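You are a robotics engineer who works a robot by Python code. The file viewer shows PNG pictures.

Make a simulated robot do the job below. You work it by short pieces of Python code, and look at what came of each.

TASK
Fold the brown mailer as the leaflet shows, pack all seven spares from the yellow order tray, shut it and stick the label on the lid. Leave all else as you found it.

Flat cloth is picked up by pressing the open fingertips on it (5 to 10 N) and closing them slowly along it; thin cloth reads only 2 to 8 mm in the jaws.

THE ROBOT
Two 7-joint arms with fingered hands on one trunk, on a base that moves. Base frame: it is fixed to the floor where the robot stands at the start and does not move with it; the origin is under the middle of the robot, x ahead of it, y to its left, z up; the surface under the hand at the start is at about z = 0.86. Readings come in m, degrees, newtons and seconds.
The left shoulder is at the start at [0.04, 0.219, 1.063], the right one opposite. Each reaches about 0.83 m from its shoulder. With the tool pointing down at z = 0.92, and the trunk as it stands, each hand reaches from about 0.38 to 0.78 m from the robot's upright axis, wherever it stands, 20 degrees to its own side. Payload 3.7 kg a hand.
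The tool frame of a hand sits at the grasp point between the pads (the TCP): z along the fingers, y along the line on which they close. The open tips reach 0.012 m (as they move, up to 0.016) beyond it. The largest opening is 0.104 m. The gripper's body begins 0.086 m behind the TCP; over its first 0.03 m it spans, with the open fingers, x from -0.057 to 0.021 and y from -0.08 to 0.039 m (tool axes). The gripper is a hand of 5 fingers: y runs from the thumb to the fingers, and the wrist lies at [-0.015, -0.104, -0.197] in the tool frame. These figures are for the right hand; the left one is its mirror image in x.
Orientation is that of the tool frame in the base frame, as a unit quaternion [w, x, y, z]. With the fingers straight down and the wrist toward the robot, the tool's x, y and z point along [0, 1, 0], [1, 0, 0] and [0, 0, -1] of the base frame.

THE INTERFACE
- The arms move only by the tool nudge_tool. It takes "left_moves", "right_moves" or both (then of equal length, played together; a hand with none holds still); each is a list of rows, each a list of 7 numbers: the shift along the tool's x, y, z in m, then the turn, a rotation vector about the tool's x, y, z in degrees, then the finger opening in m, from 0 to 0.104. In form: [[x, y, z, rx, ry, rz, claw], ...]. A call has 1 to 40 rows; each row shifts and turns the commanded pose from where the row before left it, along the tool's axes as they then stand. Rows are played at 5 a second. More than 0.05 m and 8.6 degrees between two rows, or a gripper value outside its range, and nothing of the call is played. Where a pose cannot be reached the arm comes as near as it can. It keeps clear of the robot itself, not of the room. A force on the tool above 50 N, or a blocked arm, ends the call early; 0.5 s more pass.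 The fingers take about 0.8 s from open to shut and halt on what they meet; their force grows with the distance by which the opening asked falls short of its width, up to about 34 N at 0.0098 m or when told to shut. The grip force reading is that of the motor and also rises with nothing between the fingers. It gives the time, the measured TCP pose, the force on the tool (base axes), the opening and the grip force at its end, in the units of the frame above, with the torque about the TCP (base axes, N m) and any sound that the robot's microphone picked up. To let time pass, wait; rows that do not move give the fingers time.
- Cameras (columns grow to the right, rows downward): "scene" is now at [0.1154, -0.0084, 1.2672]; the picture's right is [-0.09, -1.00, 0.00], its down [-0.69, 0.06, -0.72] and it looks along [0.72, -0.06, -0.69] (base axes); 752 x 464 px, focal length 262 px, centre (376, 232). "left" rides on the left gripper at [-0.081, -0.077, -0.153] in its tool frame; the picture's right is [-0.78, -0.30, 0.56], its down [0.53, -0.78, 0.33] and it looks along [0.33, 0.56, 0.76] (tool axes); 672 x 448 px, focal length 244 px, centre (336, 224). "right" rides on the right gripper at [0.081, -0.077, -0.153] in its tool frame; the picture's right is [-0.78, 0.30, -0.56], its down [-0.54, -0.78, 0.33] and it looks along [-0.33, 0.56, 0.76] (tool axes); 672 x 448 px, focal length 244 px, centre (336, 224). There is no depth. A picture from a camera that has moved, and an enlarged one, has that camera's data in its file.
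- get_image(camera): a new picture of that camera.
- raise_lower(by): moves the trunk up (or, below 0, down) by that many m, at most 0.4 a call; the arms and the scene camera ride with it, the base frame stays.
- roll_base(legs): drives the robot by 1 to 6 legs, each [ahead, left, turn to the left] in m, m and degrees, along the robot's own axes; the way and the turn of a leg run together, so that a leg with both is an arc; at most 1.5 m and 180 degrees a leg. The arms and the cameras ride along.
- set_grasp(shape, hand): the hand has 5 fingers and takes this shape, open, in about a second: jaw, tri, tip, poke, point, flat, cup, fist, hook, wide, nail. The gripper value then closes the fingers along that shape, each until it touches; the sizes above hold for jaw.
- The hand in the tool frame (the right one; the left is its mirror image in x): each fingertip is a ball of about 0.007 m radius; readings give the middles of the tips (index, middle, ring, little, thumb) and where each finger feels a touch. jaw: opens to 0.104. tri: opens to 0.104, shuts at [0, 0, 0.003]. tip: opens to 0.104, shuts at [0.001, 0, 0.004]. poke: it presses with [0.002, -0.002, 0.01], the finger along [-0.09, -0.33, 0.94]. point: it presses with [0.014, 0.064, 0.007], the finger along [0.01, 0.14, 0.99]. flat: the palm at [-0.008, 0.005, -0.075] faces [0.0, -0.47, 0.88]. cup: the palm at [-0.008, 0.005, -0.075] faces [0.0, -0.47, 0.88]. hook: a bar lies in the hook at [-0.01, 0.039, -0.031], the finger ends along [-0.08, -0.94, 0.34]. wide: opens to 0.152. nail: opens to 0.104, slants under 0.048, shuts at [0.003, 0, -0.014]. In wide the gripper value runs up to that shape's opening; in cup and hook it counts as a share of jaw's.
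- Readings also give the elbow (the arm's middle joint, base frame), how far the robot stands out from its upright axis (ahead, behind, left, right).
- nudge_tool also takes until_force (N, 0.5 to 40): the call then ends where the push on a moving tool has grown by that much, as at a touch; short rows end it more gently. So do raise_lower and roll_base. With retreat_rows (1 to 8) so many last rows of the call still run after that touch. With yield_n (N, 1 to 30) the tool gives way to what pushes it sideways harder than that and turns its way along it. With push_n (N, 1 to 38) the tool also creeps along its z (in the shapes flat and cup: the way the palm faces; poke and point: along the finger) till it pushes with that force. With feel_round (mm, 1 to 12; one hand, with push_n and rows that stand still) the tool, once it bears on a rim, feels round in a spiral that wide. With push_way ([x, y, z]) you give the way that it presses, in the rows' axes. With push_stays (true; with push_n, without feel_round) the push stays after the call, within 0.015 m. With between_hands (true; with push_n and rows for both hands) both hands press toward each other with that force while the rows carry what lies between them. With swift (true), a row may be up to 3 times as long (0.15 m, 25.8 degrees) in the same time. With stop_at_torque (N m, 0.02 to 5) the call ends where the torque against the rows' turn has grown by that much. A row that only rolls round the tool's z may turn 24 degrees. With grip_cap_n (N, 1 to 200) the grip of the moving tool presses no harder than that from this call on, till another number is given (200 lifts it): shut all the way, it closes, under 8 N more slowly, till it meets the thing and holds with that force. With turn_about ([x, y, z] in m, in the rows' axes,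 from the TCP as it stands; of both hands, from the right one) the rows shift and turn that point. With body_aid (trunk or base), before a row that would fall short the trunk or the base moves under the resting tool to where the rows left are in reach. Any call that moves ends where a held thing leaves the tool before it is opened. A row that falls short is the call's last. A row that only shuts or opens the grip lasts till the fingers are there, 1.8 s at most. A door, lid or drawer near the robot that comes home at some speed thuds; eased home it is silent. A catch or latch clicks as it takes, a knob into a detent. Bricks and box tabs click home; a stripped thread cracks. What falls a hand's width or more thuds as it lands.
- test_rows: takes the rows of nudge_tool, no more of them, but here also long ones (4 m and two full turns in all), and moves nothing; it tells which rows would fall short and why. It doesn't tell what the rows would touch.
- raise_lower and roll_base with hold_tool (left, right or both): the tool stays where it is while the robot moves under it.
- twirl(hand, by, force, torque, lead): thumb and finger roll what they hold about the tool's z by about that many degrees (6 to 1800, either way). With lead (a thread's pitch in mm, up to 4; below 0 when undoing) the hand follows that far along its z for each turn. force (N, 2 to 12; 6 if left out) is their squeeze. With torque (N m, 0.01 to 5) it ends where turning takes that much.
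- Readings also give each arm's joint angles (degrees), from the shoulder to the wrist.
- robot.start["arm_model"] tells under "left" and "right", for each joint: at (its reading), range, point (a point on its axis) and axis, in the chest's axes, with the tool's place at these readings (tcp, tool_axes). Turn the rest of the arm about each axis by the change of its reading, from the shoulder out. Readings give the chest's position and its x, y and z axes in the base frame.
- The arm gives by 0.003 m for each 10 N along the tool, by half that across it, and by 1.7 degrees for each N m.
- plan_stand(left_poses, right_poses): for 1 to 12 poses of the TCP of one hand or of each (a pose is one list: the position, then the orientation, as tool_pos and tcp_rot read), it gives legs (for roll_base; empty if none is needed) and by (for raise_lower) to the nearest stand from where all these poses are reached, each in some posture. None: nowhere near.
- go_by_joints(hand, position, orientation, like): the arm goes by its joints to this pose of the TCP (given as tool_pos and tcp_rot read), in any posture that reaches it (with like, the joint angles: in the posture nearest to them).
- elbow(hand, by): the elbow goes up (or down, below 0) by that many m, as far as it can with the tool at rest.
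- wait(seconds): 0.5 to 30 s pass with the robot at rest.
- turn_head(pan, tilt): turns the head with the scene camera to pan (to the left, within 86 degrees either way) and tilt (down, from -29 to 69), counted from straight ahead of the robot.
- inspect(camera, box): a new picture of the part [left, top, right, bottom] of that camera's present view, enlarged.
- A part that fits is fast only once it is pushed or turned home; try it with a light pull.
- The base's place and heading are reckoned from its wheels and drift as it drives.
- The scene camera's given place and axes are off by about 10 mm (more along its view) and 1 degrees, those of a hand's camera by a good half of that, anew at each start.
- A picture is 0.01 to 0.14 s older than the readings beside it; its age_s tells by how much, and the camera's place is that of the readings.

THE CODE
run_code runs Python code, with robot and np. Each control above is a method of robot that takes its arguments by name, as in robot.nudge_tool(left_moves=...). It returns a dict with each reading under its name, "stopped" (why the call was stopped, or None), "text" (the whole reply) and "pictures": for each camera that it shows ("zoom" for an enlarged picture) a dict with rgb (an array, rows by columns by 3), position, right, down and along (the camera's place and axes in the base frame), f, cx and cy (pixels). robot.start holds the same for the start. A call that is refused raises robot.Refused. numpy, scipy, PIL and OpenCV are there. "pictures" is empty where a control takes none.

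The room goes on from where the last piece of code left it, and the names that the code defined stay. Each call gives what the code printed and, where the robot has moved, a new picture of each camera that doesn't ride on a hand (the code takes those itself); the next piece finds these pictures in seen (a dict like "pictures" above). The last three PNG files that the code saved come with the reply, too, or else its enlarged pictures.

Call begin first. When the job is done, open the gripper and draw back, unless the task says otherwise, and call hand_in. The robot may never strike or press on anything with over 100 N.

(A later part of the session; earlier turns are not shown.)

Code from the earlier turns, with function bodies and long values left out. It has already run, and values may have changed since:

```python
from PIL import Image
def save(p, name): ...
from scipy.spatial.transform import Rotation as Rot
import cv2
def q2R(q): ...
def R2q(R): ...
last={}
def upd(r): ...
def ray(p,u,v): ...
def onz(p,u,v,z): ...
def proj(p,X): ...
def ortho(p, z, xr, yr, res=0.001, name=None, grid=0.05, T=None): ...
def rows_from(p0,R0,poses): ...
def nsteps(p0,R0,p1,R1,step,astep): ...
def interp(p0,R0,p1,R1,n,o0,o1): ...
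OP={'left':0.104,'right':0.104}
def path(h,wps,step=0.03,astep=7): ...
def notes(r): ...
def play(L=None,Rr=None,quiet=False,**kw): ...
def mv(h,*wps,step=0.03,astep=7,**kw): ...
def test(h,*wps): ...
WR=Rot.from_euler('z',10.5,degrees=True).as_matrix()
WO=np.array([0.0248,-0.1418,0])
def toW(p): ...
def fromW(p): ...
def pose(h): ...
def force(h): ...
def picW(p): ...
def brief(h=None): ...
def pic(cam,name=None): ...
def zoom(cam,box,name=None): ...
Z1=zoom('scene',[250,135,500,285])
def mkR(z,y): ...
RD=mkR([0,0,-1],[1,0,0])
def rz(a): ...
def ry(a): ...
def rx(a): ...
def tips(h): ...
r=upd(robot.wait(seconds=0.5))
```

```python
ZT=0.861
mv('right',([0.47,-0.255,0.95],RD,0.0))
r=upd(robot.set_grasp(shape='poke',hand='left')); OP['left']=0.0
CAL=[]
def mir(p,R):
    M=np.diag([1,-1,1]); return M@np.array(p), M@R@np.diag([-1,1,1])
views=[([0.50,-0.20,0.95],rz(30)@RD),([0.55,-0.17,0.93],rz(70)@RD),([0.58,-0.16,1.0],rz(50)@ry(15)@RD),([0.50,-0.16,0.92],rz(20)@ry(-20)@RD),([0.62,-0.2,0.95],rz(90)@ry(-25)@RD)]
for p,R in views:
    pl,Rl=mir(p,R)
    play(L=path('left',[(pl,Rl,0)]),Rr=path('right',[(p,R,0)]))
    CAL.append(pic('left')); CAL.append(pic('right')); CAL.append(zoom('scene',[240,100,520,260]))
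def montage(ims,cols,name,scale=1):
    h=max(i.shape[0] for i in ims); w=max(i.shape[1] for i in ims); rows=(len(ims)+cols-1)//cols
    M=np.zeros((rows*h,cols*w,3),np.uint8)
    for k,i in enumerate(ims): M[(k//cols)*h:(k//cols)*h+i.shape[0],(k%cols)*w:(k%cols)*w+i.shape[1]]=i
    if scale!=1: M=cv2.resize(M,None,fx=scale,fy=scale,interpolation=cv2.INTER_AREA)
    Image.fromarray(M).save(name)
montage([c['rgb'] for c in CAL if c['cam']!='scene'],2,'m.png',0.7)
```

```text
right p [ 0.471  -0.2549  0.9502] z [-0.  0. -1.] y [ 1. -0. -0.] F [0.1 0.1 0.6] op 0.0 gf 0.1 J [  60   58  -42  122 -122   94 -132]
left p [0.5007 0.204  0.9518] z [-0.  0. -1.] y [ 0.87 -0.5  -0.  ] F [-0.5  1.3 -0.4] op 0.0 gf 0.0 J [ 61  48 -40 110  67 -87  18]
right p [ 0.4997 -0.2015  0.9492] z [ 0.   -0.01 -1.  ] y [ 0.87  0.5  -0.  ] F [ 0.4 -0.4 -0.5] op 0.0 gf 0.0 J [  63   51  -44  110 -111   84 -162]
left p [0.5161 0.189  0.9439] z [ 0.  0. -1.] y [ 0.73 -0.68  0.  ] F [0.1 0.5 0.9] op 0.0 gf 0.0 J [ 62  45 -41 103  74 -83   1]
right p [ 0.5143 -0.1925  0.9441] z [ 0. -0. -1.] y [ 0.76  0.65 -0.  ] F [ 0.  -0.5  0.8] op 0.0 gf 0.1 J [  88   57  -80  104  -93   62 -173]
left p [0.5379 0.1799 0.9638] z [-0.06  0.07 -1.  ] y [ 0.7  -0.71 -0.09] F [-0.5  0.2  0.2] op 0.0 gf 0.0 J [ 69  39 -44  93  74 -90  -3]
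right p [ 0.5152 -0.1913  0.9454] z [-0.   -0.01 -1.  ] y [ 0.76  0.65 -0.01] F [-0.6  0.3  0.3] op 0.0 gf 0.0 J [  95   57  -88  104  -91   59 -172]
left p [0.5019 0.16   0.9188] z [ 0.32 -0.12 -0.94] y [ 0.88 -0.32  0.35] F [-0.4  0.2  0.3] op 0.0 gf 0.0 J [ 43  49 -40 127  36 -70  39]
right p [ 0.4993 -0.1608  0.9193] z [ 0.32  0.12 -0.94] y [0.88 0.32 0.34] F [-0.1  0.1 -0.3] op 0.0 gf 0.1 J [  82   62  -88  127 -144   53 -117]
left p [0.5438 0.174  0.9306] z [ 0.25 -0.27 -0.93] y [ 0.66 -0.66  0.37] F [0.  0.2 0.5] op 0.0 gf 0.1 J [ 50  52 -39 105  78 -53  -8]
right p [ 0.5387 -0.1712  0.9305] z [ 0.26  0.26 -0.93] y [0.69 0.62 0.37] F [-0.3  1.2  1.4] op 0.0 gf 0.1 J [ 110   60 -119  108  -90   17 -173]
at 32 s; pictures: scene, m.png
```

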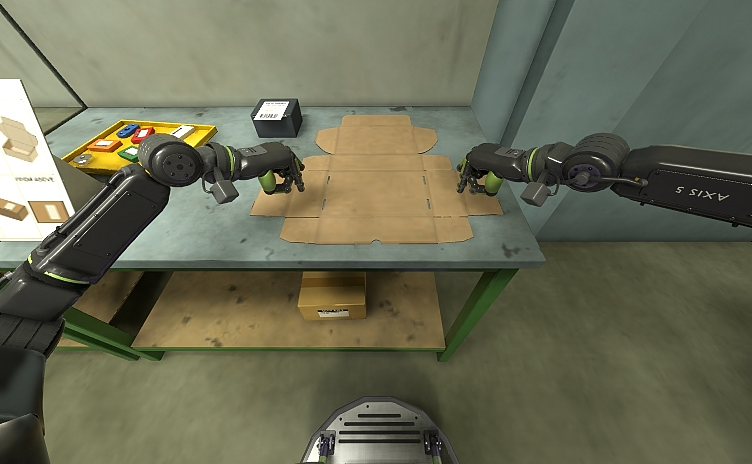

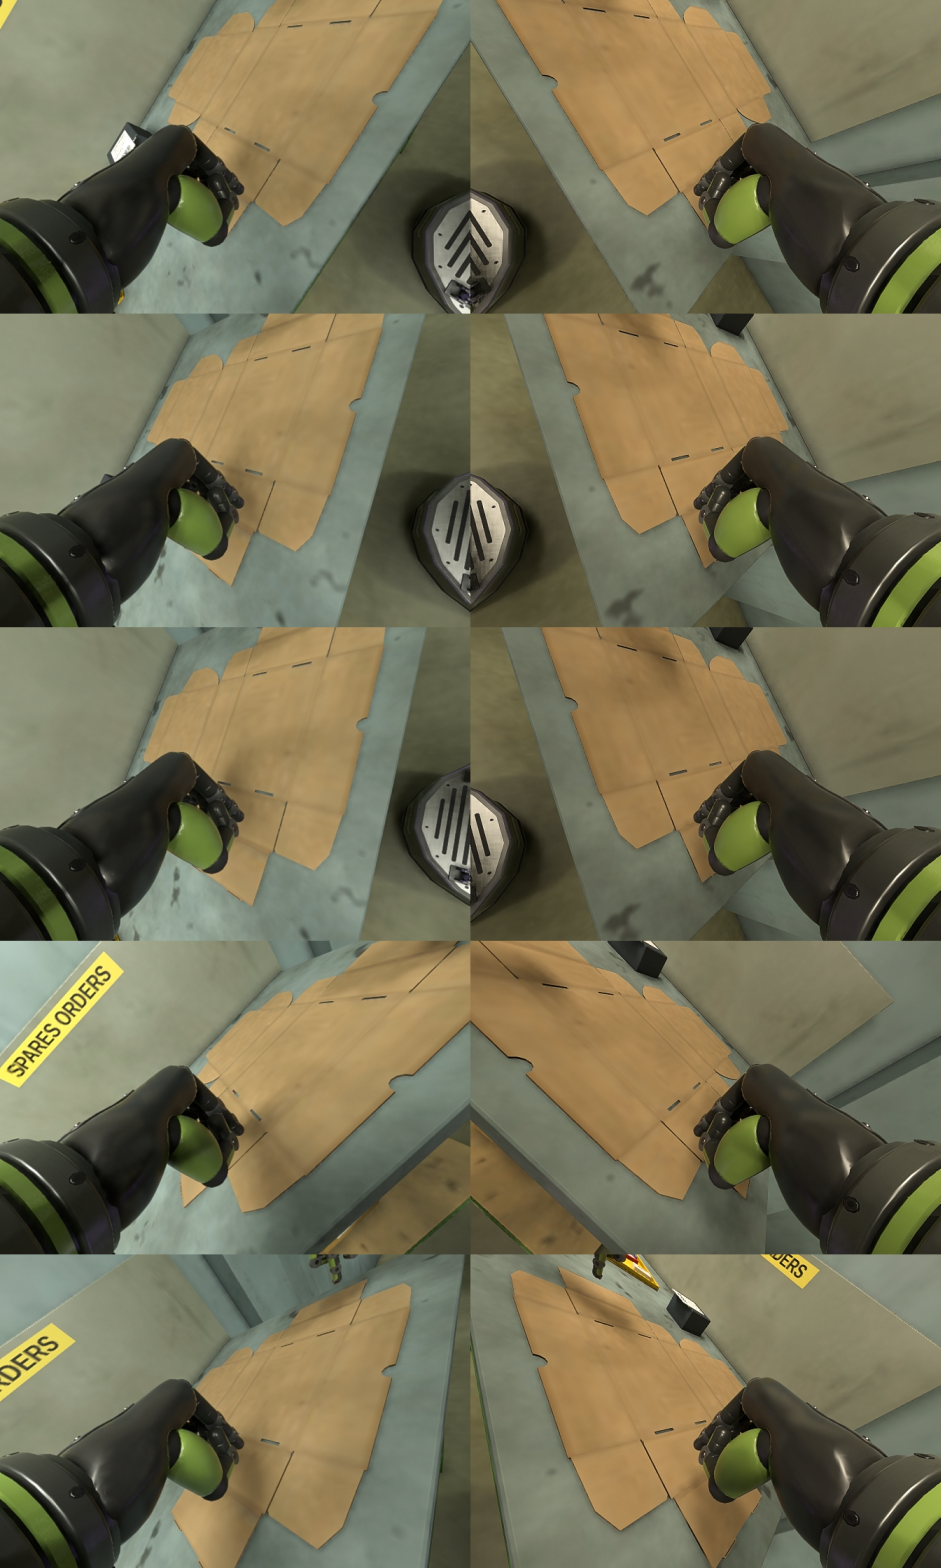

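```python
STD=set(['clock','trunk travel left (down, up)','robot x, y, heading','stands out','chest position','chest axes','head pan, tilt']+[h+'_'+k for h in('left','right') for k in['tool_pos','tcp_rot','contact_force','mean force','moment','opening','finger_force','shape','fingertips','touch','joint angles','elbow']])
def notes(r):
    for ln in r['text'].split('\n'):
        if ln.split(':')[0] not in STD and ln.strip(): print('  >>',ln)
def upd(r):
    for h in('left','right'): last.pop(h+'_touch',None)
    for k,v in r.items():
        if k not in('pictures','text'): last[k]=v
    return r
play(L=path('left',[([0.50,0.22,1.05],RD,0)]),Rr=path('right',[([0.50,-0.25,1.08],RD,0)]))
def gbj(h,p,R,like=None):
    a=dict(hand=h,position=[float(x) for x in fromW(p)],orientation=R2q(WR@R))
    if like is not None: a['like']=[float(x) for x in like]
    r=upd(robot.go_by_joints(**a)); notes(r); brief(h); return r
try:
    gbj('right',[0.50,-0.25,1.08],RD,like=[75,45,-45,105,55,-100,42])
except robot.Refused as e: print(e)
```

```text
>> left joints allow a turn about the tool's z of: [140.0, -140.0]
  >> right joints allow a turn about the tool's z of: [130.0, -30.0]
left p [0.4993 0.2186 1.0486] z [-0.   -0.01 -1.  ] y [ 1.    0.01 -0.  ] F [ 0.7 -0.  -0.2] op 0.0 gf 0.1 J [  79   45  -46  111   61 -105   49]
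right p [ 0.5002 -0.252   1.0796] z [ 0.  0. -1.] y [ 1. -0.  0.] F [ 0.   0.2 -0.6] op 0.0 gf 0.1 J [ 138   55 -118  107  -90   70 -129]
right p [ 0.5001 -0.2503  1.0811] z [-0.  0. -1.] y [ 1.  0. -0.] F [ 0.2 -0.4 -0.3] op 0.0 gf 0.2 J [ 96  55 -62 106  74 -96  46]
at 41 s; pictures: scene
```

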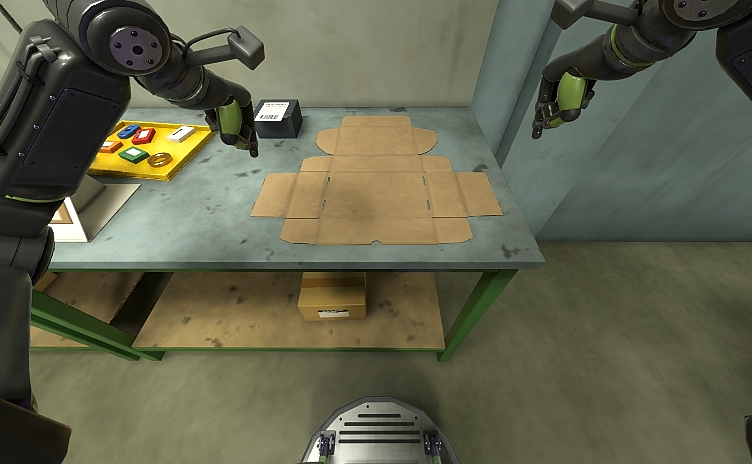

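```python
views=[([0.60,-0.16,0.98],rz(0)@RD),([0.66,-0.17,0.95],rz(80)@RD),([0.62,-0.2,0.93],rz(90)@ry(-35)@RD),([0.52,-0.17,0.92],rz(30)@ry(-45)@RD)]
n0=len(CAL)
for p,R in views:
    pl,Rl=mir(p,R)
    play(L=path('left',[(pl,Rl,0)]),Rr=path('right',[(p,R,0)]))
    CAL.append(pic('left')); CAL.append(pic('right')); CAL.append(zoom('scene',[240,100,520,260]))
montage([c['rgb'] for c in CAL[n0:] if c['cam']!='scene'],2,'m.png',0.8)
```

```text
>> left joints allow a turn about the tool's z of: [100.0, -110.0]
  >> right joints allow a turn about the tool's z of: [110.0, -100.0]
left p [0.5987 0.1608 0.9775] z [-0.  0. -1.] y [ 1.   -0.01 -0.  ] F [ 0.2 -0.2 -0.2] op 0.0 gf 0.2 J [ 80  32 -59  90  52 -91  46]
right p [ 0.6    -0.1595  0.9785] z [-0.01  0.   -1.  ] y [ 1.    0.   -0.01] F [-0.8  0.7 -0.4] op 0.0 gf 0.1 J [ 87  36 -70  89  59 -84  49]
  >> left hand out of reach, approached as far as the arm can: row 12 (row 12: the arm is stretched; short by 0.004 m and 3.0 degrees)
  >> right hand out of reach, approached as far as the arm can: row 12 (row 12: the arm is stretched; short by 0.003 m and 3.0 degrees)
  >> left joints allow a turn about the tool's z of: [0.0, 0.0]
  >> right joints allow a turn about the tool's z of: [0.0, 0.0]
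left p [0.6604 0.1705 0.9535] z [-0.  0. -1.] y [ 0.23 -0.97 -0.  ] F [-1.   0.1  0.4] op 0.0 gf 0.3 J [ 93   9 -51  10  87 -90 -75]
right p [ 0.6606 -0.1705  0.9517] z [ 0.01  0.   -1.  ] y [0.23 0.97 0.  ] F [ 0.6  0.2 -0.8] op 0.0 gf 0.0 J [ 94   8 -58   6  95 -89 -78]
  >> right hand out of reach, approached as far as the arm can: row 5 (row 5: the arm is stretched; short by 0.004 m and 3.0 degrees)
  >> left joints allow a turn about the tool's z of: [0.0, 0.0]
  >> right joints allow a turn about the tool's z of: [0.0, 0.0]
left p [0.6257 0.1938 0.9337] z [ 0.02 -0.49 -0.87] y [ 0.04 -0.87  0.49] F [-0.1 -0.2 -0.8] op 0.0 gf 0.0 J [  86   15  -33    0   99 -100  -98]
right p [ 0.6281 -0.1915  0.9359] z [ 0.02  0.44 -0.9 ] y [0.05 0.9  0.44] F [ 0.4 -0.6  0.8] op 0.0 gf 0.1 J [ 83  20 -44  14 109 -97 -90]
  >> left joints allow a turn about the tool's z of: [20.0, -70.0]
  >> right joints allow a turn about the tool's z of: [90.0, -20.0]
left p [0.5203 0.1728 0.9197] z [ 0.61 -0.35 -0.71] y [ 0.61 -0.36  0.71] F [-0.   0.5  0.3] op 0.0 gf 0.0 J [ 13  43 -14 123  42 -35   8]
right p [ 0.5182 -0.1699  0.9213] z [ 0.61  0.35 -0.71] y [0.61 0.35 0.71] F [ 0.9  0.3 -0.4] op 0.0 gf 0.1 J [ 16  51 -20 123  37 -29  20]
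at 50 s; pictures: scene, m.png
```

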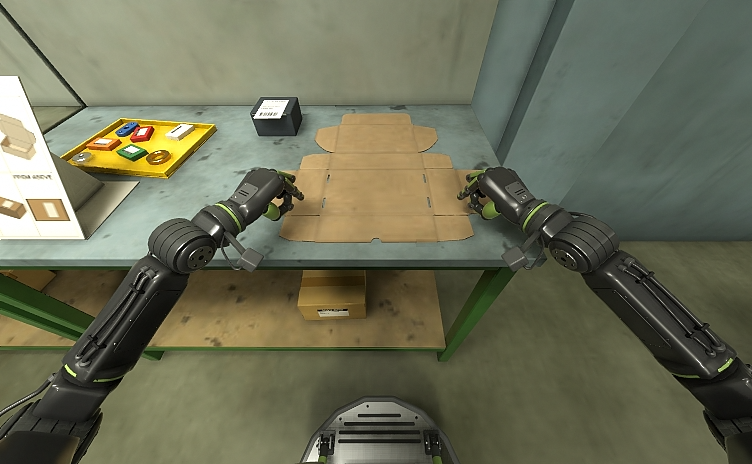

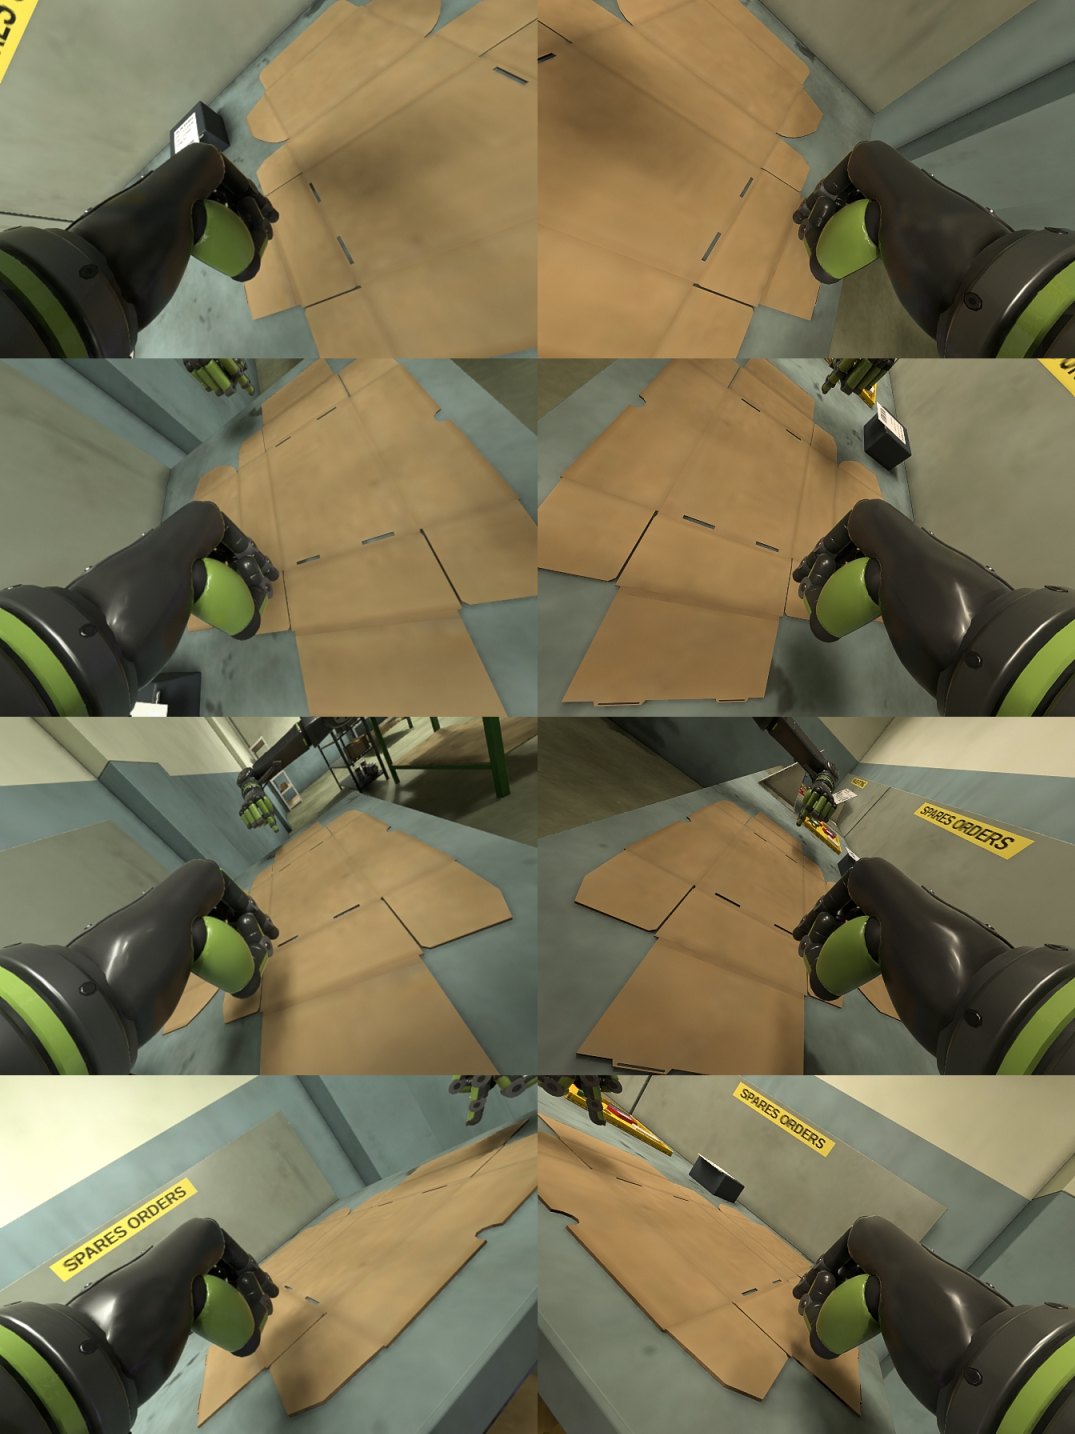

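```python
SL=np.array([[0.647,0.127],[0.558,0.127],[0.648,-0.121],[0.559,-0.121]])
ZC=ZT+0.003
def patch(p,c,z,hw=(0.035,0.022),res=0.0004):
    return ortho(p,z,(c[0]-hw[0],c[0]+hw[0]),(c[1]-hw[1],c[1]+hw[1]),res,None,None)
obs=[]; dbg=[]
for i,p in enumerate(CAL):
    for j,c in enumerate(SL):
        uv=proj(p,[*c,ZC]); H,Wd=p['rgb'].shape[:2]
        if not(5<uv[0]<Wd-5 and 5<uv[1]<H-5): continue
        im=patch(p,c,ZC); red=im[...,0].astype(float); med=np.median(red)
        m=((red<0.75*med)&(im.sum(-1)>0)).astype(np.uint8)
        n,lab,st,cen=cv2.connectedComponentsWithStats(m)
        best=None
        for k in range(1,n):
            x,y,w,h,a=st[k]
            if 70<h<105 and w<26 and x>0 and y>0 and x+w<im.shape[1] and y+h<im.shape[0]: best=k
        if best:
            x,y,w,h,a=st[best]
            cx_=cen[best][0]; cy_=y+(h-1)/2
            X=np.array([c[0]+0.035-cy_*0.0004,c[1]+0.022-cx_*0.0004,ZC])
            obs.append((i,j,proj(p,X),X)); im=im.copy(); cv2.circle(im,(int(cx_),int(cy_)),2,(255,0,0),-1)
            dbg.append(im)
print(len(obs))
for o in obs: print(o[0],CAL[o[0]]['cam'],o[1],np.round(o[3][:2],4))
montage(dbg,14,'m.png',0.8)
```

```text
98
0 left 0 [0.6488 0.1353]
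0 left 1 [0.5606 0.1361]
0 left 2 [ 0.6464 -0.1098]
0 left 3 [ 0.5586 -0.109 ]
1 right 0 [0.6442 0.1295]
1 right 1 [0.5564 0.1299]
1 right 2 [ 0.644 -0.116]
1 right 3 [ 0.556  -0.1158]
2 scene 0 [0.6412 0.1262]
2 scene 1 [0.5536 0.1262]
2 scene 2 [ 0.6434 -0.1194]
2 scene 3 [ 0.5552 -0.1194]
3 left 0 [0.6518 0.1344]
3 left 1 [0.563  0.1352]
3 left 2 [ 0.6496 -0.1131]
3 left 3 [ 0.5608 -0.112 ]
4 right 0 [0.6504 0.1374]
4 right 1 [0.5606 0.1371]
4 right 2 [ 0.65   -0.1138]
4 right 3 [ 0.5596 -0.1137]
5 scene 0 [0.644  0.1267]
5 scene 1 [0.5562 0.1268]
5 scene 2 [ 0.6462 -0.12  ]
5 scene 3 [ 0.5578 -0.12  ]
6 left 0 [0.6468 0.136 ]
6 left 1 [0.5602 0.1366]
6 left 2 [ 0.6448 -0.107 ]
6 left 3 [ 0.558  -0.1063]
7 right 0 [0.6422 0.128 ]
7 right 1 [0.5548 0.1285]
7 right 2 [ 0.6426 -0.1171]
7 right 3 [ 0.5544 -0.117 ]
8 scene 0 [0.6412 0.126 ]
8 scene 1 [0.554 0.126]
8 scene 2 [ 0.6436 -0.1196]
8 scene 3 [ 0.5554 -0.1196]
9 left 0 [0.6438 0.1345]
9 left 2 [ 0.6394 -0.1053]
9 left 3 [ 0.554  -0.1049]
10 right 0 [0.6422 0.128 ]
10 right 1 [0.5542 0.1283]
10 right 2 [ 0.6422 -0.1159]
10 right 3 [ 0.5546 -0.1156]
11 scene 0 [0.6416 0.1261]
11 scene 1 [0.5534 0.1261]
11 scene 2 [ 0.6436 -0.1196]
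11 scene 3 [ 0.5554 -0.1196]
12 left 1 [0.5604 0.1356]
12 left 2 [ 0.6454 -0.1077]
12 left 3 [ 0.5582 -0.1068]
13 right 0 [0.6402 0.1262]
13 right 1 [0.5536 0.1265]
13 right 2 [ 0.6408 -0.1164]
13 right 3 [ 0.5534 -0.1162]
14 scene 0 [0.6414 0.1262]
14 scene 1 [0.5538 0.1262]
14 scene 2 [ 0.6434 -0.1195]
14 scene 3 [ 0.5552 -0.1195]
15 left 0 [0.6486 0.1353]
15 left 1 [0.5606 0.1361]
15 left 2 [ 0.6462 -0.1094]
16 right 2 [ 0.6466 -0.1124]
16 right 3 [ 0.5582 -0.112 ]
17 scene 0 [0.6418 0.1261]
17 scene 1 [0.5534 0.1261]
17 scene 2 [ 0.6436 -0.1195]
17 scene 3 [ 0.5554 -0.1195]
18 left 0 [0.6506 0.1367]
18 left 1 [0.5628 0.1374]
18 left 2 [ 0.6484 -0.1075]
18 left 3 [ 0.561  -0.1065]
19 right 0 [0.6462 0.1264]
19 right 1 [0.5582 0.1266]
19 right 2 [ 0.6456 -0.1192]
19 right 3 [ 0.5574 -0.1189]
20 scene 0 [0.6416 0.1262]
20 scene 1 [0.5538 0.1262]
20 scene 2 [ 0.6436 -0.1194]
20 scene 3 [ 0.5552 -0.1194]
21 left 0 [0.6512 0.136 ]
21 left 1 [0.5636 0.1369]
22 right 0 [0.6468 0.1231]
22 right 1 [0.5584 0.1232]
22 right 3 [ 0.5574 -0.1214]
23 scene 0 [0.6418 0.1262]
23 scene 1 [0.5534 0.1261]
23 scene 2 [ 0.6434 -0.1195]
23 scene 3 [ 0.5554 -0.1195]
24 left 0 [0.645  0.1357]
24 left 1 [0.5562 0.1361]
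25 right 0 [0.636  0.1229]
25 right 1 [0.5502 0.1234]
25 right 2 [ 0.6358 -0.1158]
25 right 3 [ 0.5502 -0.1155]
26 scene 0 [0.6416 0.1261]
26 scene 1 [0.5534 0.1262]
26 scene 2 [ 0.6432 -0.1193]
26 scene 3 [ 0.5552 -0.1193]
at 50 s; pictures: m.png
```

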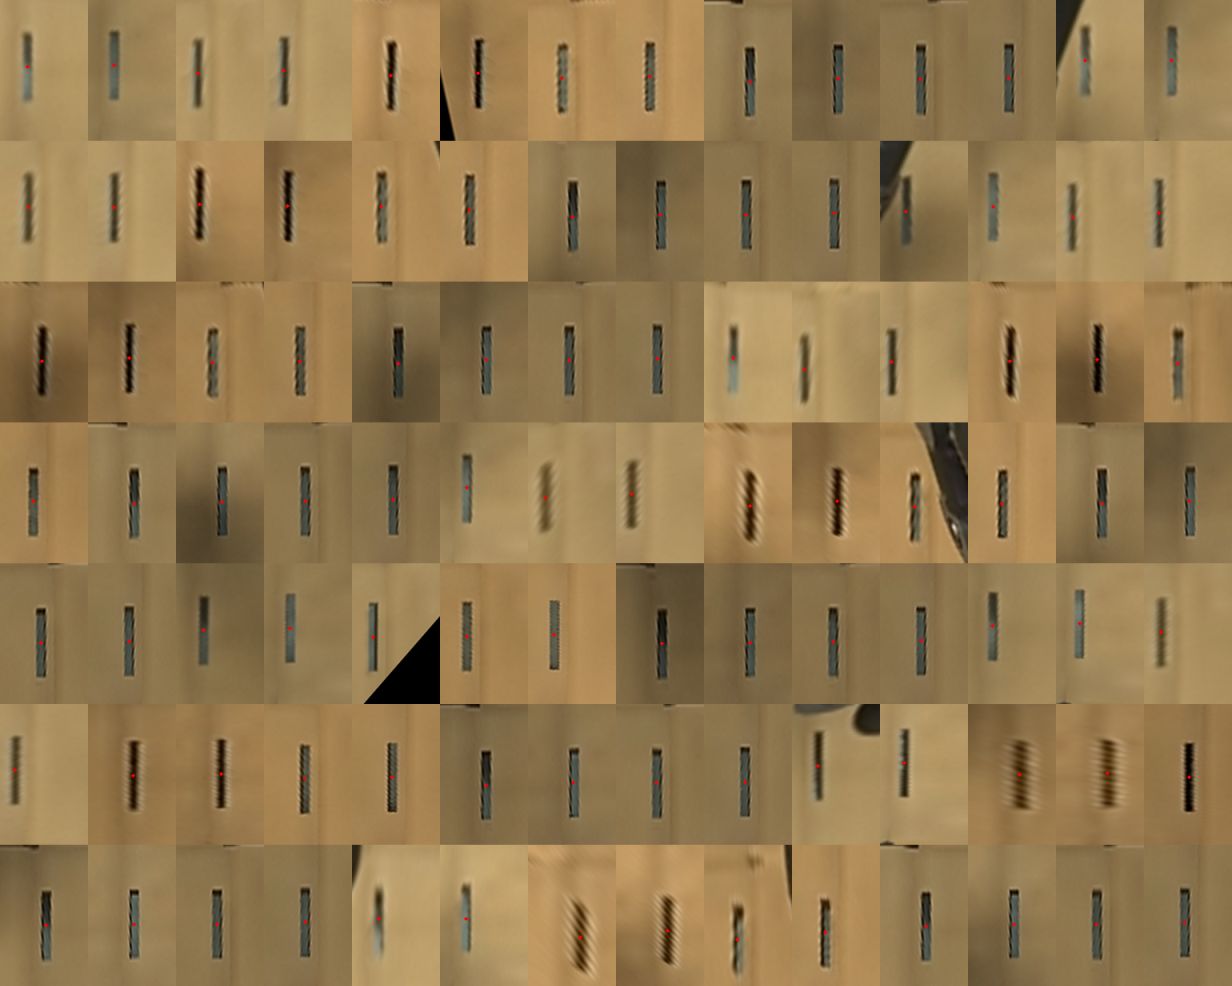

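```python
from scipy.optimize import least_squares
def corr(p,c):
    A=np.stack([p['right'],p['down'],p['along']],1)
    u,_,vt=np.linalg.svd(A); A=u@vt
    q=dict(p); q['position']=np.array(p['position'])+A@c[:3]; B=A@Rot.from_rotvec(c[3:6]).as_matrix()
    q['right'],q['down'],q['along']=B[:,0],B[:,1],B[:,2]; return q
def detect(p,i):
    out=[]
    for j,c in enumerate(SL):
        im=patch(p,c,ZC); red=im[...,0].astype(float); med=np.median(red)
        m=((red<0.75*med)&(im.sum(-1)>0)).astype(np.uint8)
        n,lab,st,cen=cv2.connectedComponentsWithStats(m)
        for k in range(1,n):
            x,y,w,h,a=st[k]
            if 70<h<105 and w<26 and x>0 and y>0 and x+w<im.shape[1] and y+h<im.shape[0]:
                X=np.array([c[0]+0.035-(y+(h-1)/2)*0.0004,c[1]+0.022-cen[k][0]*0.0004,ZC]); out.append((i,j,proj(p,X),X))
    return out
CAL.append(Z1); obs2=[o for o in obs if o[0] not in(3,4,5)]+detect(Z1,len(CAL)-1)
ci={'left':0,'right':1,'scene':2}
def resid(x):
    C=x[:18].reshape(3,6); Pts=x[18:26].reshape(4,2); z=x[26]; out=[]
    for i,j,uv,_ in obs2:
        p=corr(CAL[i],C[ci[CAL[i]['cam']]]); out+=list((proj(p,[*Pts[j],z])-uv)*244/p['f'])
    out+=list((C[:,:3]/0.008*0.3).ravel())+list((C[:,3:]/0.015*0.3).ravel())+[(z-ZC)/0.001*0.3]
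    return np.array(out)
sol=least_squares(resid,np.r_[np.zeros(18),SL.ravel(),ZC],loss='soft_l1',f_scale=0.5,x_scale=0.01)
CC=sol.x[:18].reshape(3,6); print(np.round(CC[:,:3]*1000,1),np.round(np.degrees(CC[:,3:]),2)); print(np.round(sol.x[18:],4)); rr=resid(sol.x)[:2*len(obs2)]; print(np.sqrt((rr**2).mean()),np.abs(rr).max())
```

```text
[[ 0.8 -3.7 -4.8]
 [ 5.2 -0.4  0.3]
 [-2.4 -2.  -4.8]] [[-0.3  -0.23 -0.35]
 [ 0.17 -0.15 -0.12]
 [ 0.09 -0.3   0.22]]
[ 0.6504  0.1338  0.5608  0.1337  0.6504 -0.1159  0.5609 -0.1159  0.8628]
0.4241868657593802 1.7096467438045666
at 50 s; pictures: none, as the robot has not moved
```

```python
def pic(cam,name=None):
    r=robot.get_image(camera=cam); p=picW(r['pictures'][cam]); p['cam']=cam; p=corr(p,CC[ci[cam]])
    if name: save(p,name)
    return p
def zoom(cam,box,name=None):
    r=robot.inspect(camera=cam,box=[int(b) for b in box]); p=picW(r['pictures']['zoom']); p['cam']=cam; p=corr(p,CC[ci[cam]])
    if name: save(p,name)
    return p
CALc=[corr(p,CC[ci[p['cam']]]) for p in CAL]
ZC=0.863
a=ortho(CALc[-1],ZC,(0.40,1.04),(-0.33,0.35),0.0006,'o.png',0.02)
# overlay of two views at the board plane to reveal lifted edges
b=ortho(CALc[-1],ZC,(0.40,1.04),(-0.33,0.35),0.0006,None,None)
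c=ortho(CALc[22],ZC,(0.40,1.04),(-0.33,0.35),0.0006,None,None)
d=ortho(CALc[25],ZC,(0.40,1.04),(-0.33,0.35),0.0006,None,None)
def br(im): 
    x=im.astype(float); return np.clip((x[...,0]-x[...,2])/(x.sum(-1)+1)*1000,0,255)
Image.fromarray(np.stack([br(b),br(c),br(d)],-1).astype(np.uint8)).save('o2.png')
```

```text
at 50 s; pictures: o.png, o2.png
```

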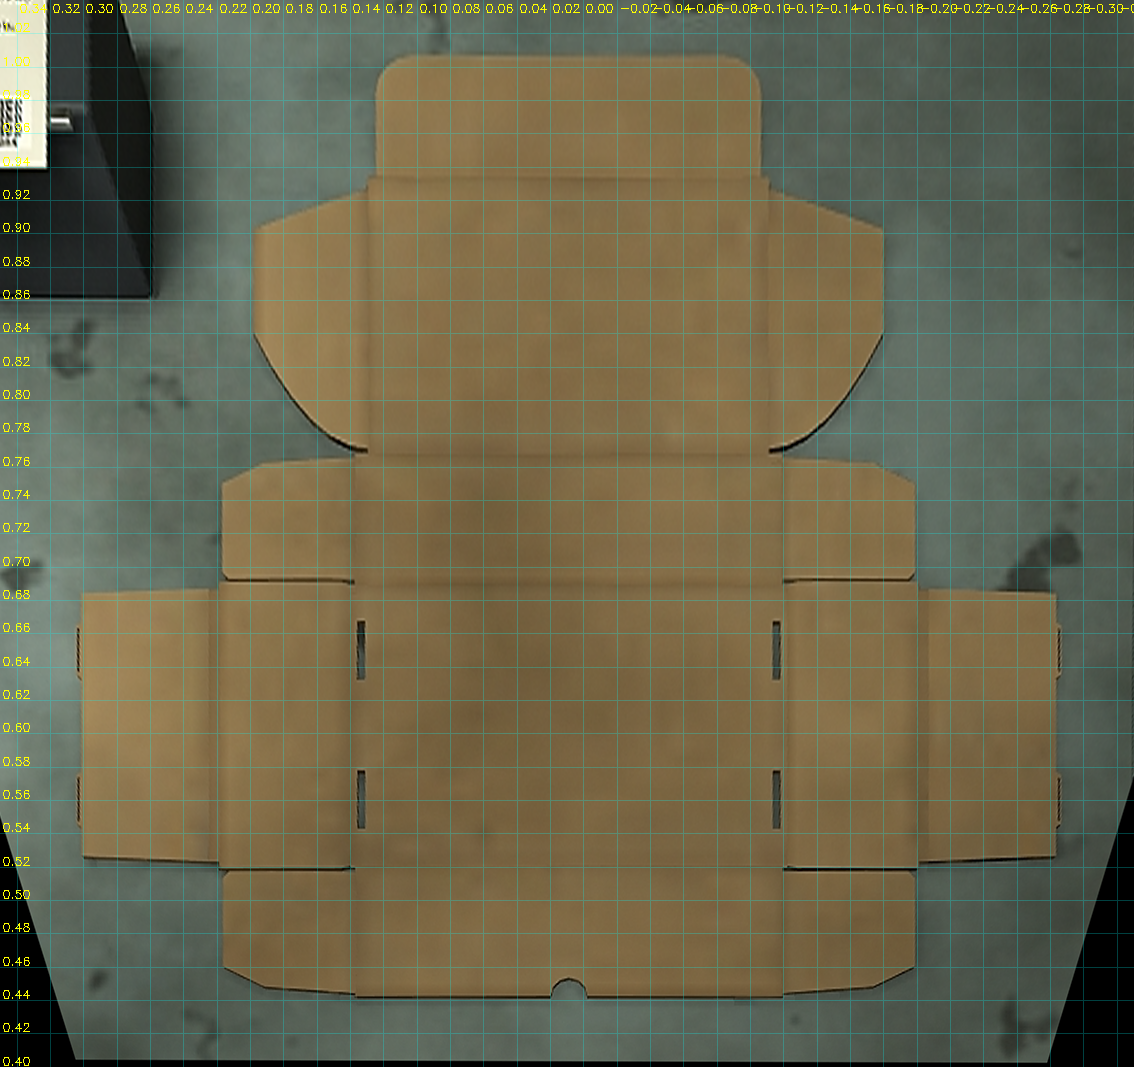

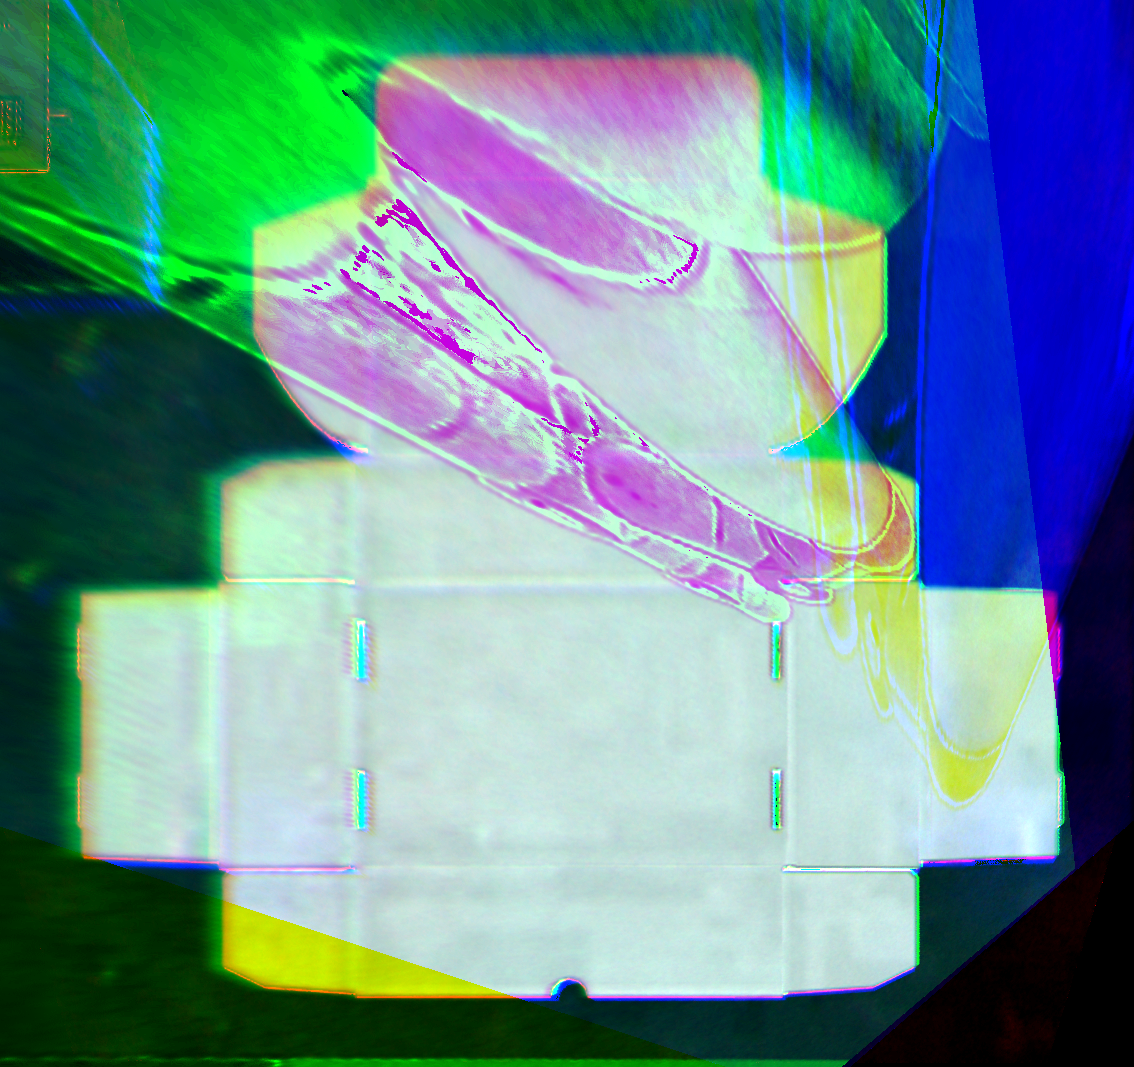

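```python
play(L=path('left',[([0.52,0.2,0.99],rz(-30)@ry(-20)@RD,0)]),Rr=path('right',[([0.52,-0.1,0.99],RD,0)]))
r=upd(robot.set_grasp(shape='nail',hand='right')); notes(r); print(last['right_fingertips'],last['right_opening']); OP['right']=last['right_opening']
ims=[]
for op in (0.07,0.045,0.025,0.0):
    play(Rr=path('right',[([0.52,-0.1,0.99],RD,op)])*4,quiet=True); print(op,last['right_opening'],last['right_fingertips'])
    pl=pic('left'); uv=proj(pl,[0.52,-0.1,1.0])
    ims.append(zoom('left',[uv[0]-60,max(0,uv[1]-40),uv[0]+60,max(0,uv[1]-40)+80])['rgb'])
print(uv); save(pl,'l.png')
montage(ims,2,'m.png')
```

```text
>> left joints allow a turn about the tool's z of: [190.0, -140.0]
  >> right joints allow a turn about the tool's z of: [130.0, -150.0]
left p [0.5185 0.2012 0.9904] z [ 0.3  -0.17 -0.94] y [ 0.81 -0.47  0.34] F [-0.3  0.4 -0.1] op 0.0 gf 0.1 J [ 47  48 -22 118  61 -75  14]
right p [ 0.5198 -0.0999  0.9901] z [-0. -0. -1.] y [ 1. -0. -0.] F [ 0.9  0.2 -0.2] op 0.0 gf 0.0 J [  68   21  -42  107   39 -114   50]
[[0.0004, 0.0567, 0.0029], [-0.0091, -0.004, -0.0481], [-0.0254, -0.0071, -0.0553], [-0.0373, -0.0094, -0.0619], [0.0013, -0.0574, 0.0022]] 0.0983
  >> right joints allow a turn about the tool's z of: [130.0, -150.0]
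0.07 0.0709 [[-0.0006, 0.043, 0.003], [-0.0091, -0.004, -0.0481], [-0.0254, -0.0071, -0.0553], [-0.0373, -0.0094, -0.0619], [-0.0013, -0.043, 0.0018]]
  >> right joints allow a turn about the tool's z of: [130.0, -150.0]
0.045 0.0444 [[0.0009, 0.0291, -0.0133], [-0.0091, -0.004, -0.0481], [-0.0256, -0.0075, -0.0552], [-0.0373, -0.0094, -0.0619], [0.0009, -0.0295, -0.015]]
  >> right joints allow a turn about the tool's z of: [130.0, -150.0]
0.025 0.0241 [[0.003, 0.0164, -0.0138], [-0.0088, -0.0038, -0.0472], [-0.0256, -0.0075, -0.0552], [-0.0352, -0.0076, -0.0619], [0.0015, -0.02, -0.0151]]
  >> right joints allow a turn about the tool's z of: [130.0, -150.0]
0.0 0.0 [[0.0037, 0.0045, -0.0135], [-0.0093, -0.0041, -0.0469], [-0.0256, -0.0075, -0.0552], [-0.0352, -0.0076, -0.0619], [0.0023, -0.0096, -0.0152]]
[544.04162162  -2.25183933]
at 59 s; pictures: scene, l.png, m.png
```

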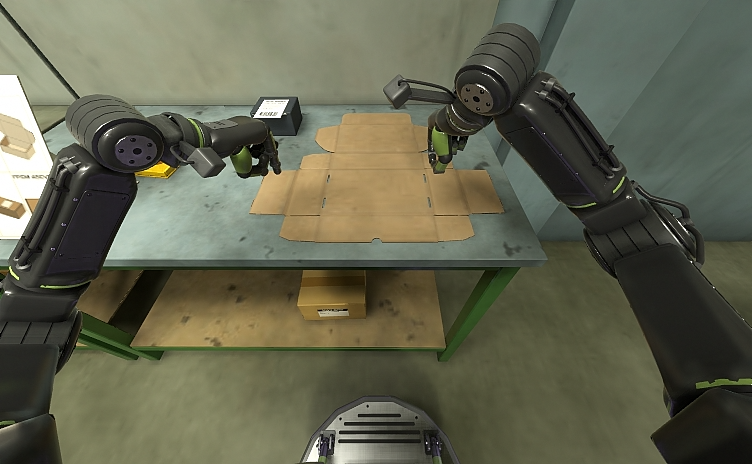

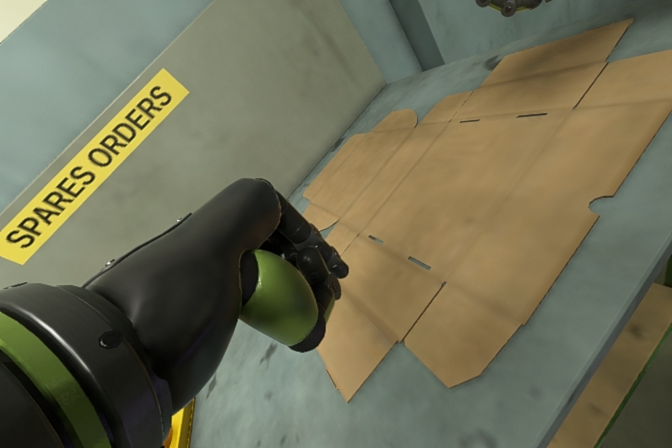

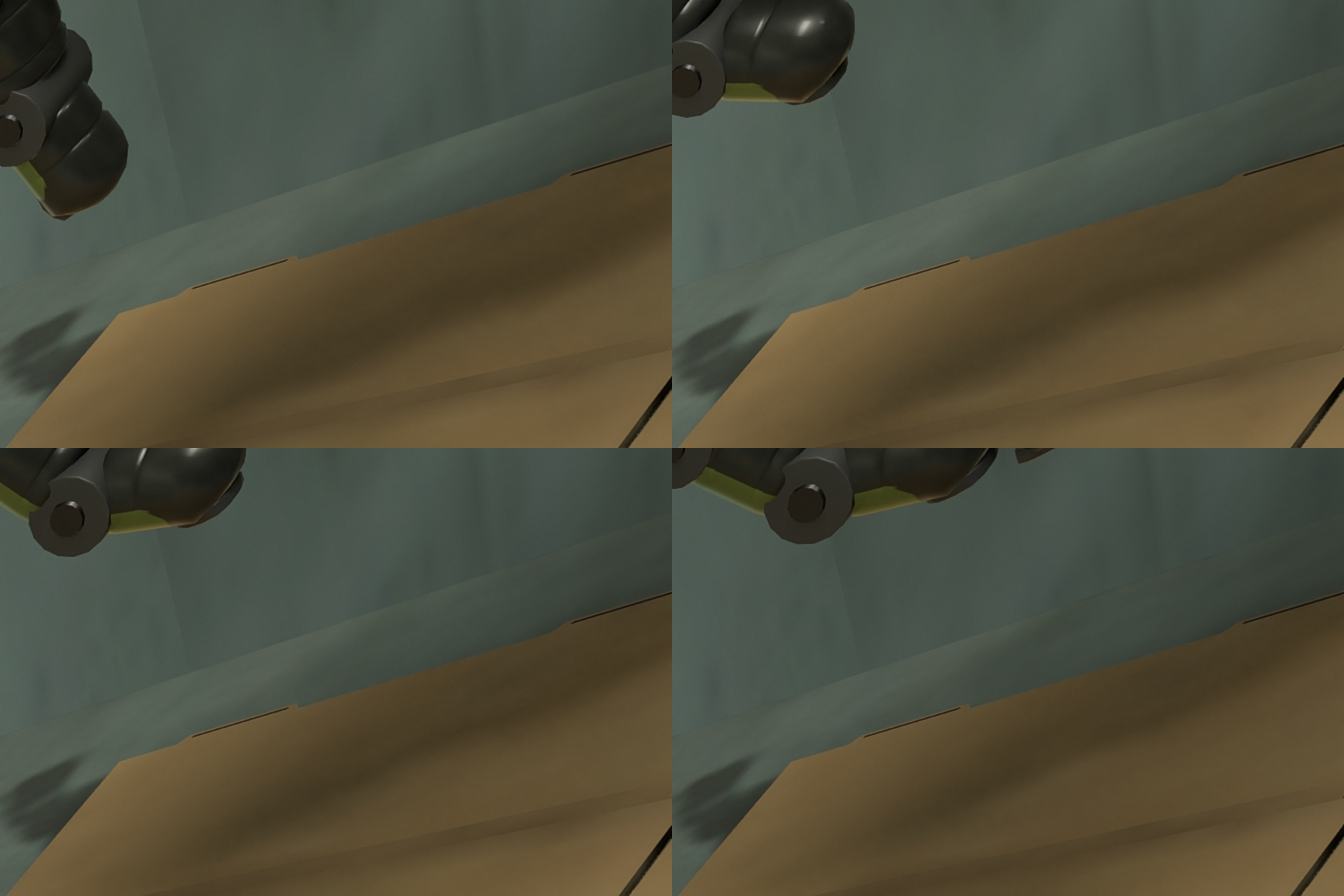

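```python
Rside=rz(90)@RD
mv('right',([0.50,-0.03,0.93],Rside,0.04))
upd(robot.wait(seconds=0.5))
ps=pic('scene'); uv=proj(ps,[0.50,-0.03,0.96]); print(uv)
zoom('scene',[uv[0]-50,uv[1]-30,uv[0]+50,uv[1]+30],'z1.png')
pl=pic('left','l.png'); pr=pic('right','r.png'); print(last['right_fingertips'])
```

```text
>> right joints allow a turn about the tool's z of: [220.0, -80.0]
right p [ 0.5004 -0.0295  0.9281] z [-0. -0. -1.] y [-0.  1. -0.] F [-0.4 -1.1  0. ] op 0.0395 gf 0.1 J [ 68  21 -48  84  87 -90 -36]
[396.57625773 188.41254597]
[[0.0024, 0.0275, -0.014], [-0.0093, -0.0041, -0.0469], [-0.0256, -0.0075, -0.0552], [-0.0352, -0.0076, -0.0619], [0.0017, -0.0286, -0.0158]]
at 63 s; pictures: scene, z1.png, l.png, r.png
```

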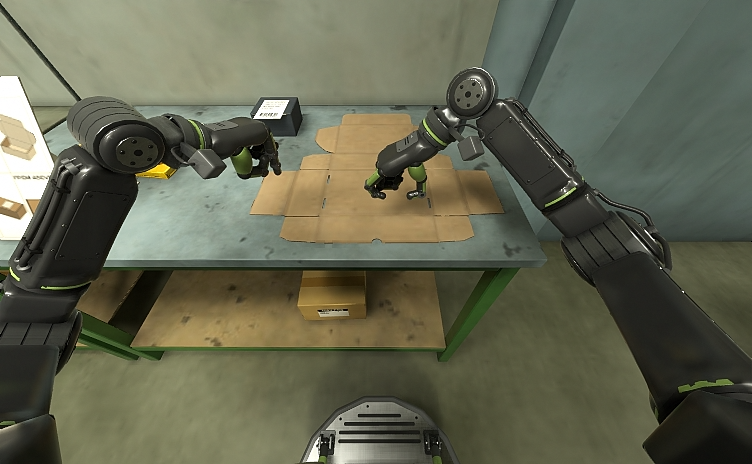

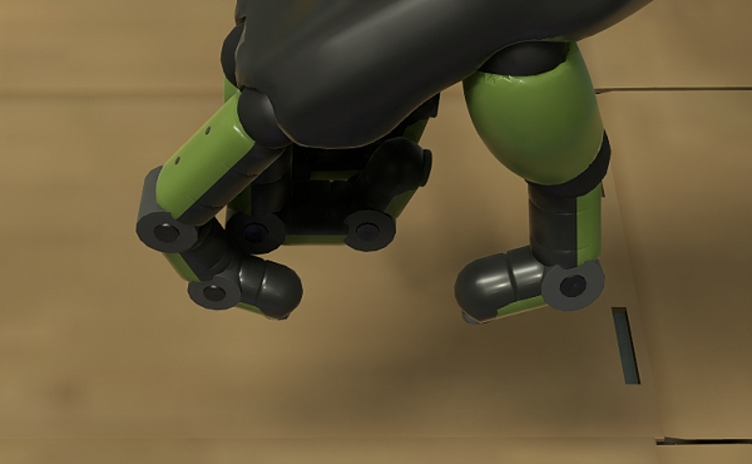

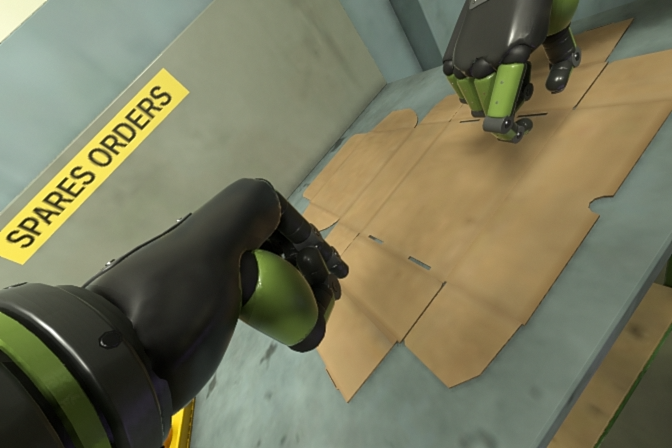

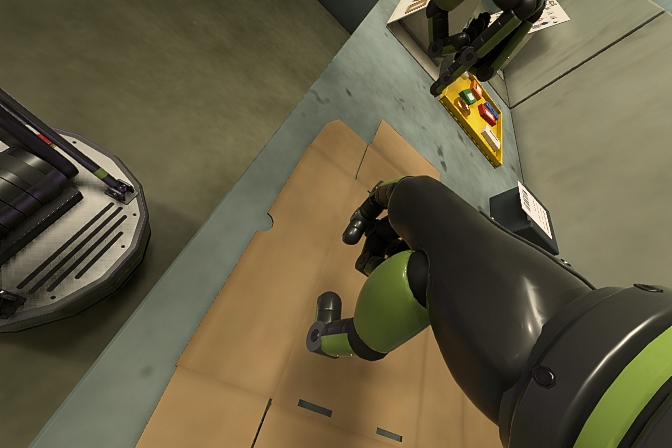

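```python
def touch(h):
    t=last.get(h+'_touch'); return t
RLh=rz(-50)@RD
play(L=path('left',[([0.615,0.10,0.90],RLh,0)]),Rr=path('right',[([0.455,-0.07,0.90],ry(-5)@RD,0.044)]))
mv('left',([0.615,0.10,0.868],RLh,0),step=0.004,until_force=3)
print(tips('left')[0],touch('left'))
print(tips('right')[[0,4]])
mv('right',([0.455,-0.07,0.845],ry(-5)@RD,0.044),step=0.004,until_force=2)
print(tips('right')[[0,4]],touch('right'))
pic('right','r.png'); pic('left','l.png');
```

```text
>> left joints allow a turn about the tool's z of: [50.0, -140.0]
  >> right joints allow a turn about the tool's z of: [90.0, -240.0]
left p [0.6153 0.0988 0.9008] z [-0. -0. -1.] y [ 0.64 -0.77 -0.  ] F [-0.  -0.6  0.2] op 0.0 gf 0.1 J [ 66  21 -43  72  64 -80 -15]
right p [ 0.4555 -0.0714  0.9004] z [ 0.09  0.   -1.  ] y [ 1.   -0.    0.09] F [-0.3 -0.4  0.8] op 0.0438 gf 0.1 J [  58   26  -56  125   29 -109   66]
  >> left joints allow a turn about the tool's z of: [50.0, -140.0]
  >> stopped in row 9 (left hand): the force on the tool changed by as much as was asked; the commanded pose now lies on the row's line, as far along as the tool got
left p [0.6158 0.0979 0.8747] z [-0. -0. -1.] y [ 0.64 -0.77 -0.  ] F [0.4 0.3 0. ] op 0.0 gf 0.0 J [ 63  21 -43  72  63 -77 -16]
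STOPPED stopped in row 9 (left hand): the force on the tool changed by as much as was asked; the commanded pose now lies on the row's line, as far along as the tool got
[0.61401783 0.09687062 0.87150777] [[-0.005, 0.0031, 0.0106], None, None, None, None]
[[ 0.48312719 -0.07084448  0.91694036]
 [ 0.42434633 -0.07051664  0.91185779]]
  >> right joints allow a turn about the tool's z of: [90.0, -240.0]
  >> stopped in row 13 (right hand): the force on the tool changed by as much as was asked; the commanded pose now lies on the row's line, as far along as the tool got
right p [ 0.4555 -0.07    0.8569] z [ 0.09  0.   -1.  ] y [ 1.   -0.    0.09] F [0.6 0.4 0.2] op 0.0438 gf 0.1 J [  52   28  -59  124   23 -104   67]
STOPPED stopped in row 13 (right hand): the force on the tool changed by as much as was asked; the commanded pose now lies on the row's line, as far along as the tool got
[[ 0.48308294 -0.06945688  0.87364904]
 [ 0.42430335 -0.06912213  0.86855217]] [None, None, None, None, [-0.0034, -0.0318, -0.0067]]
at 71 s; pictures: scene, r.png, l.png
```

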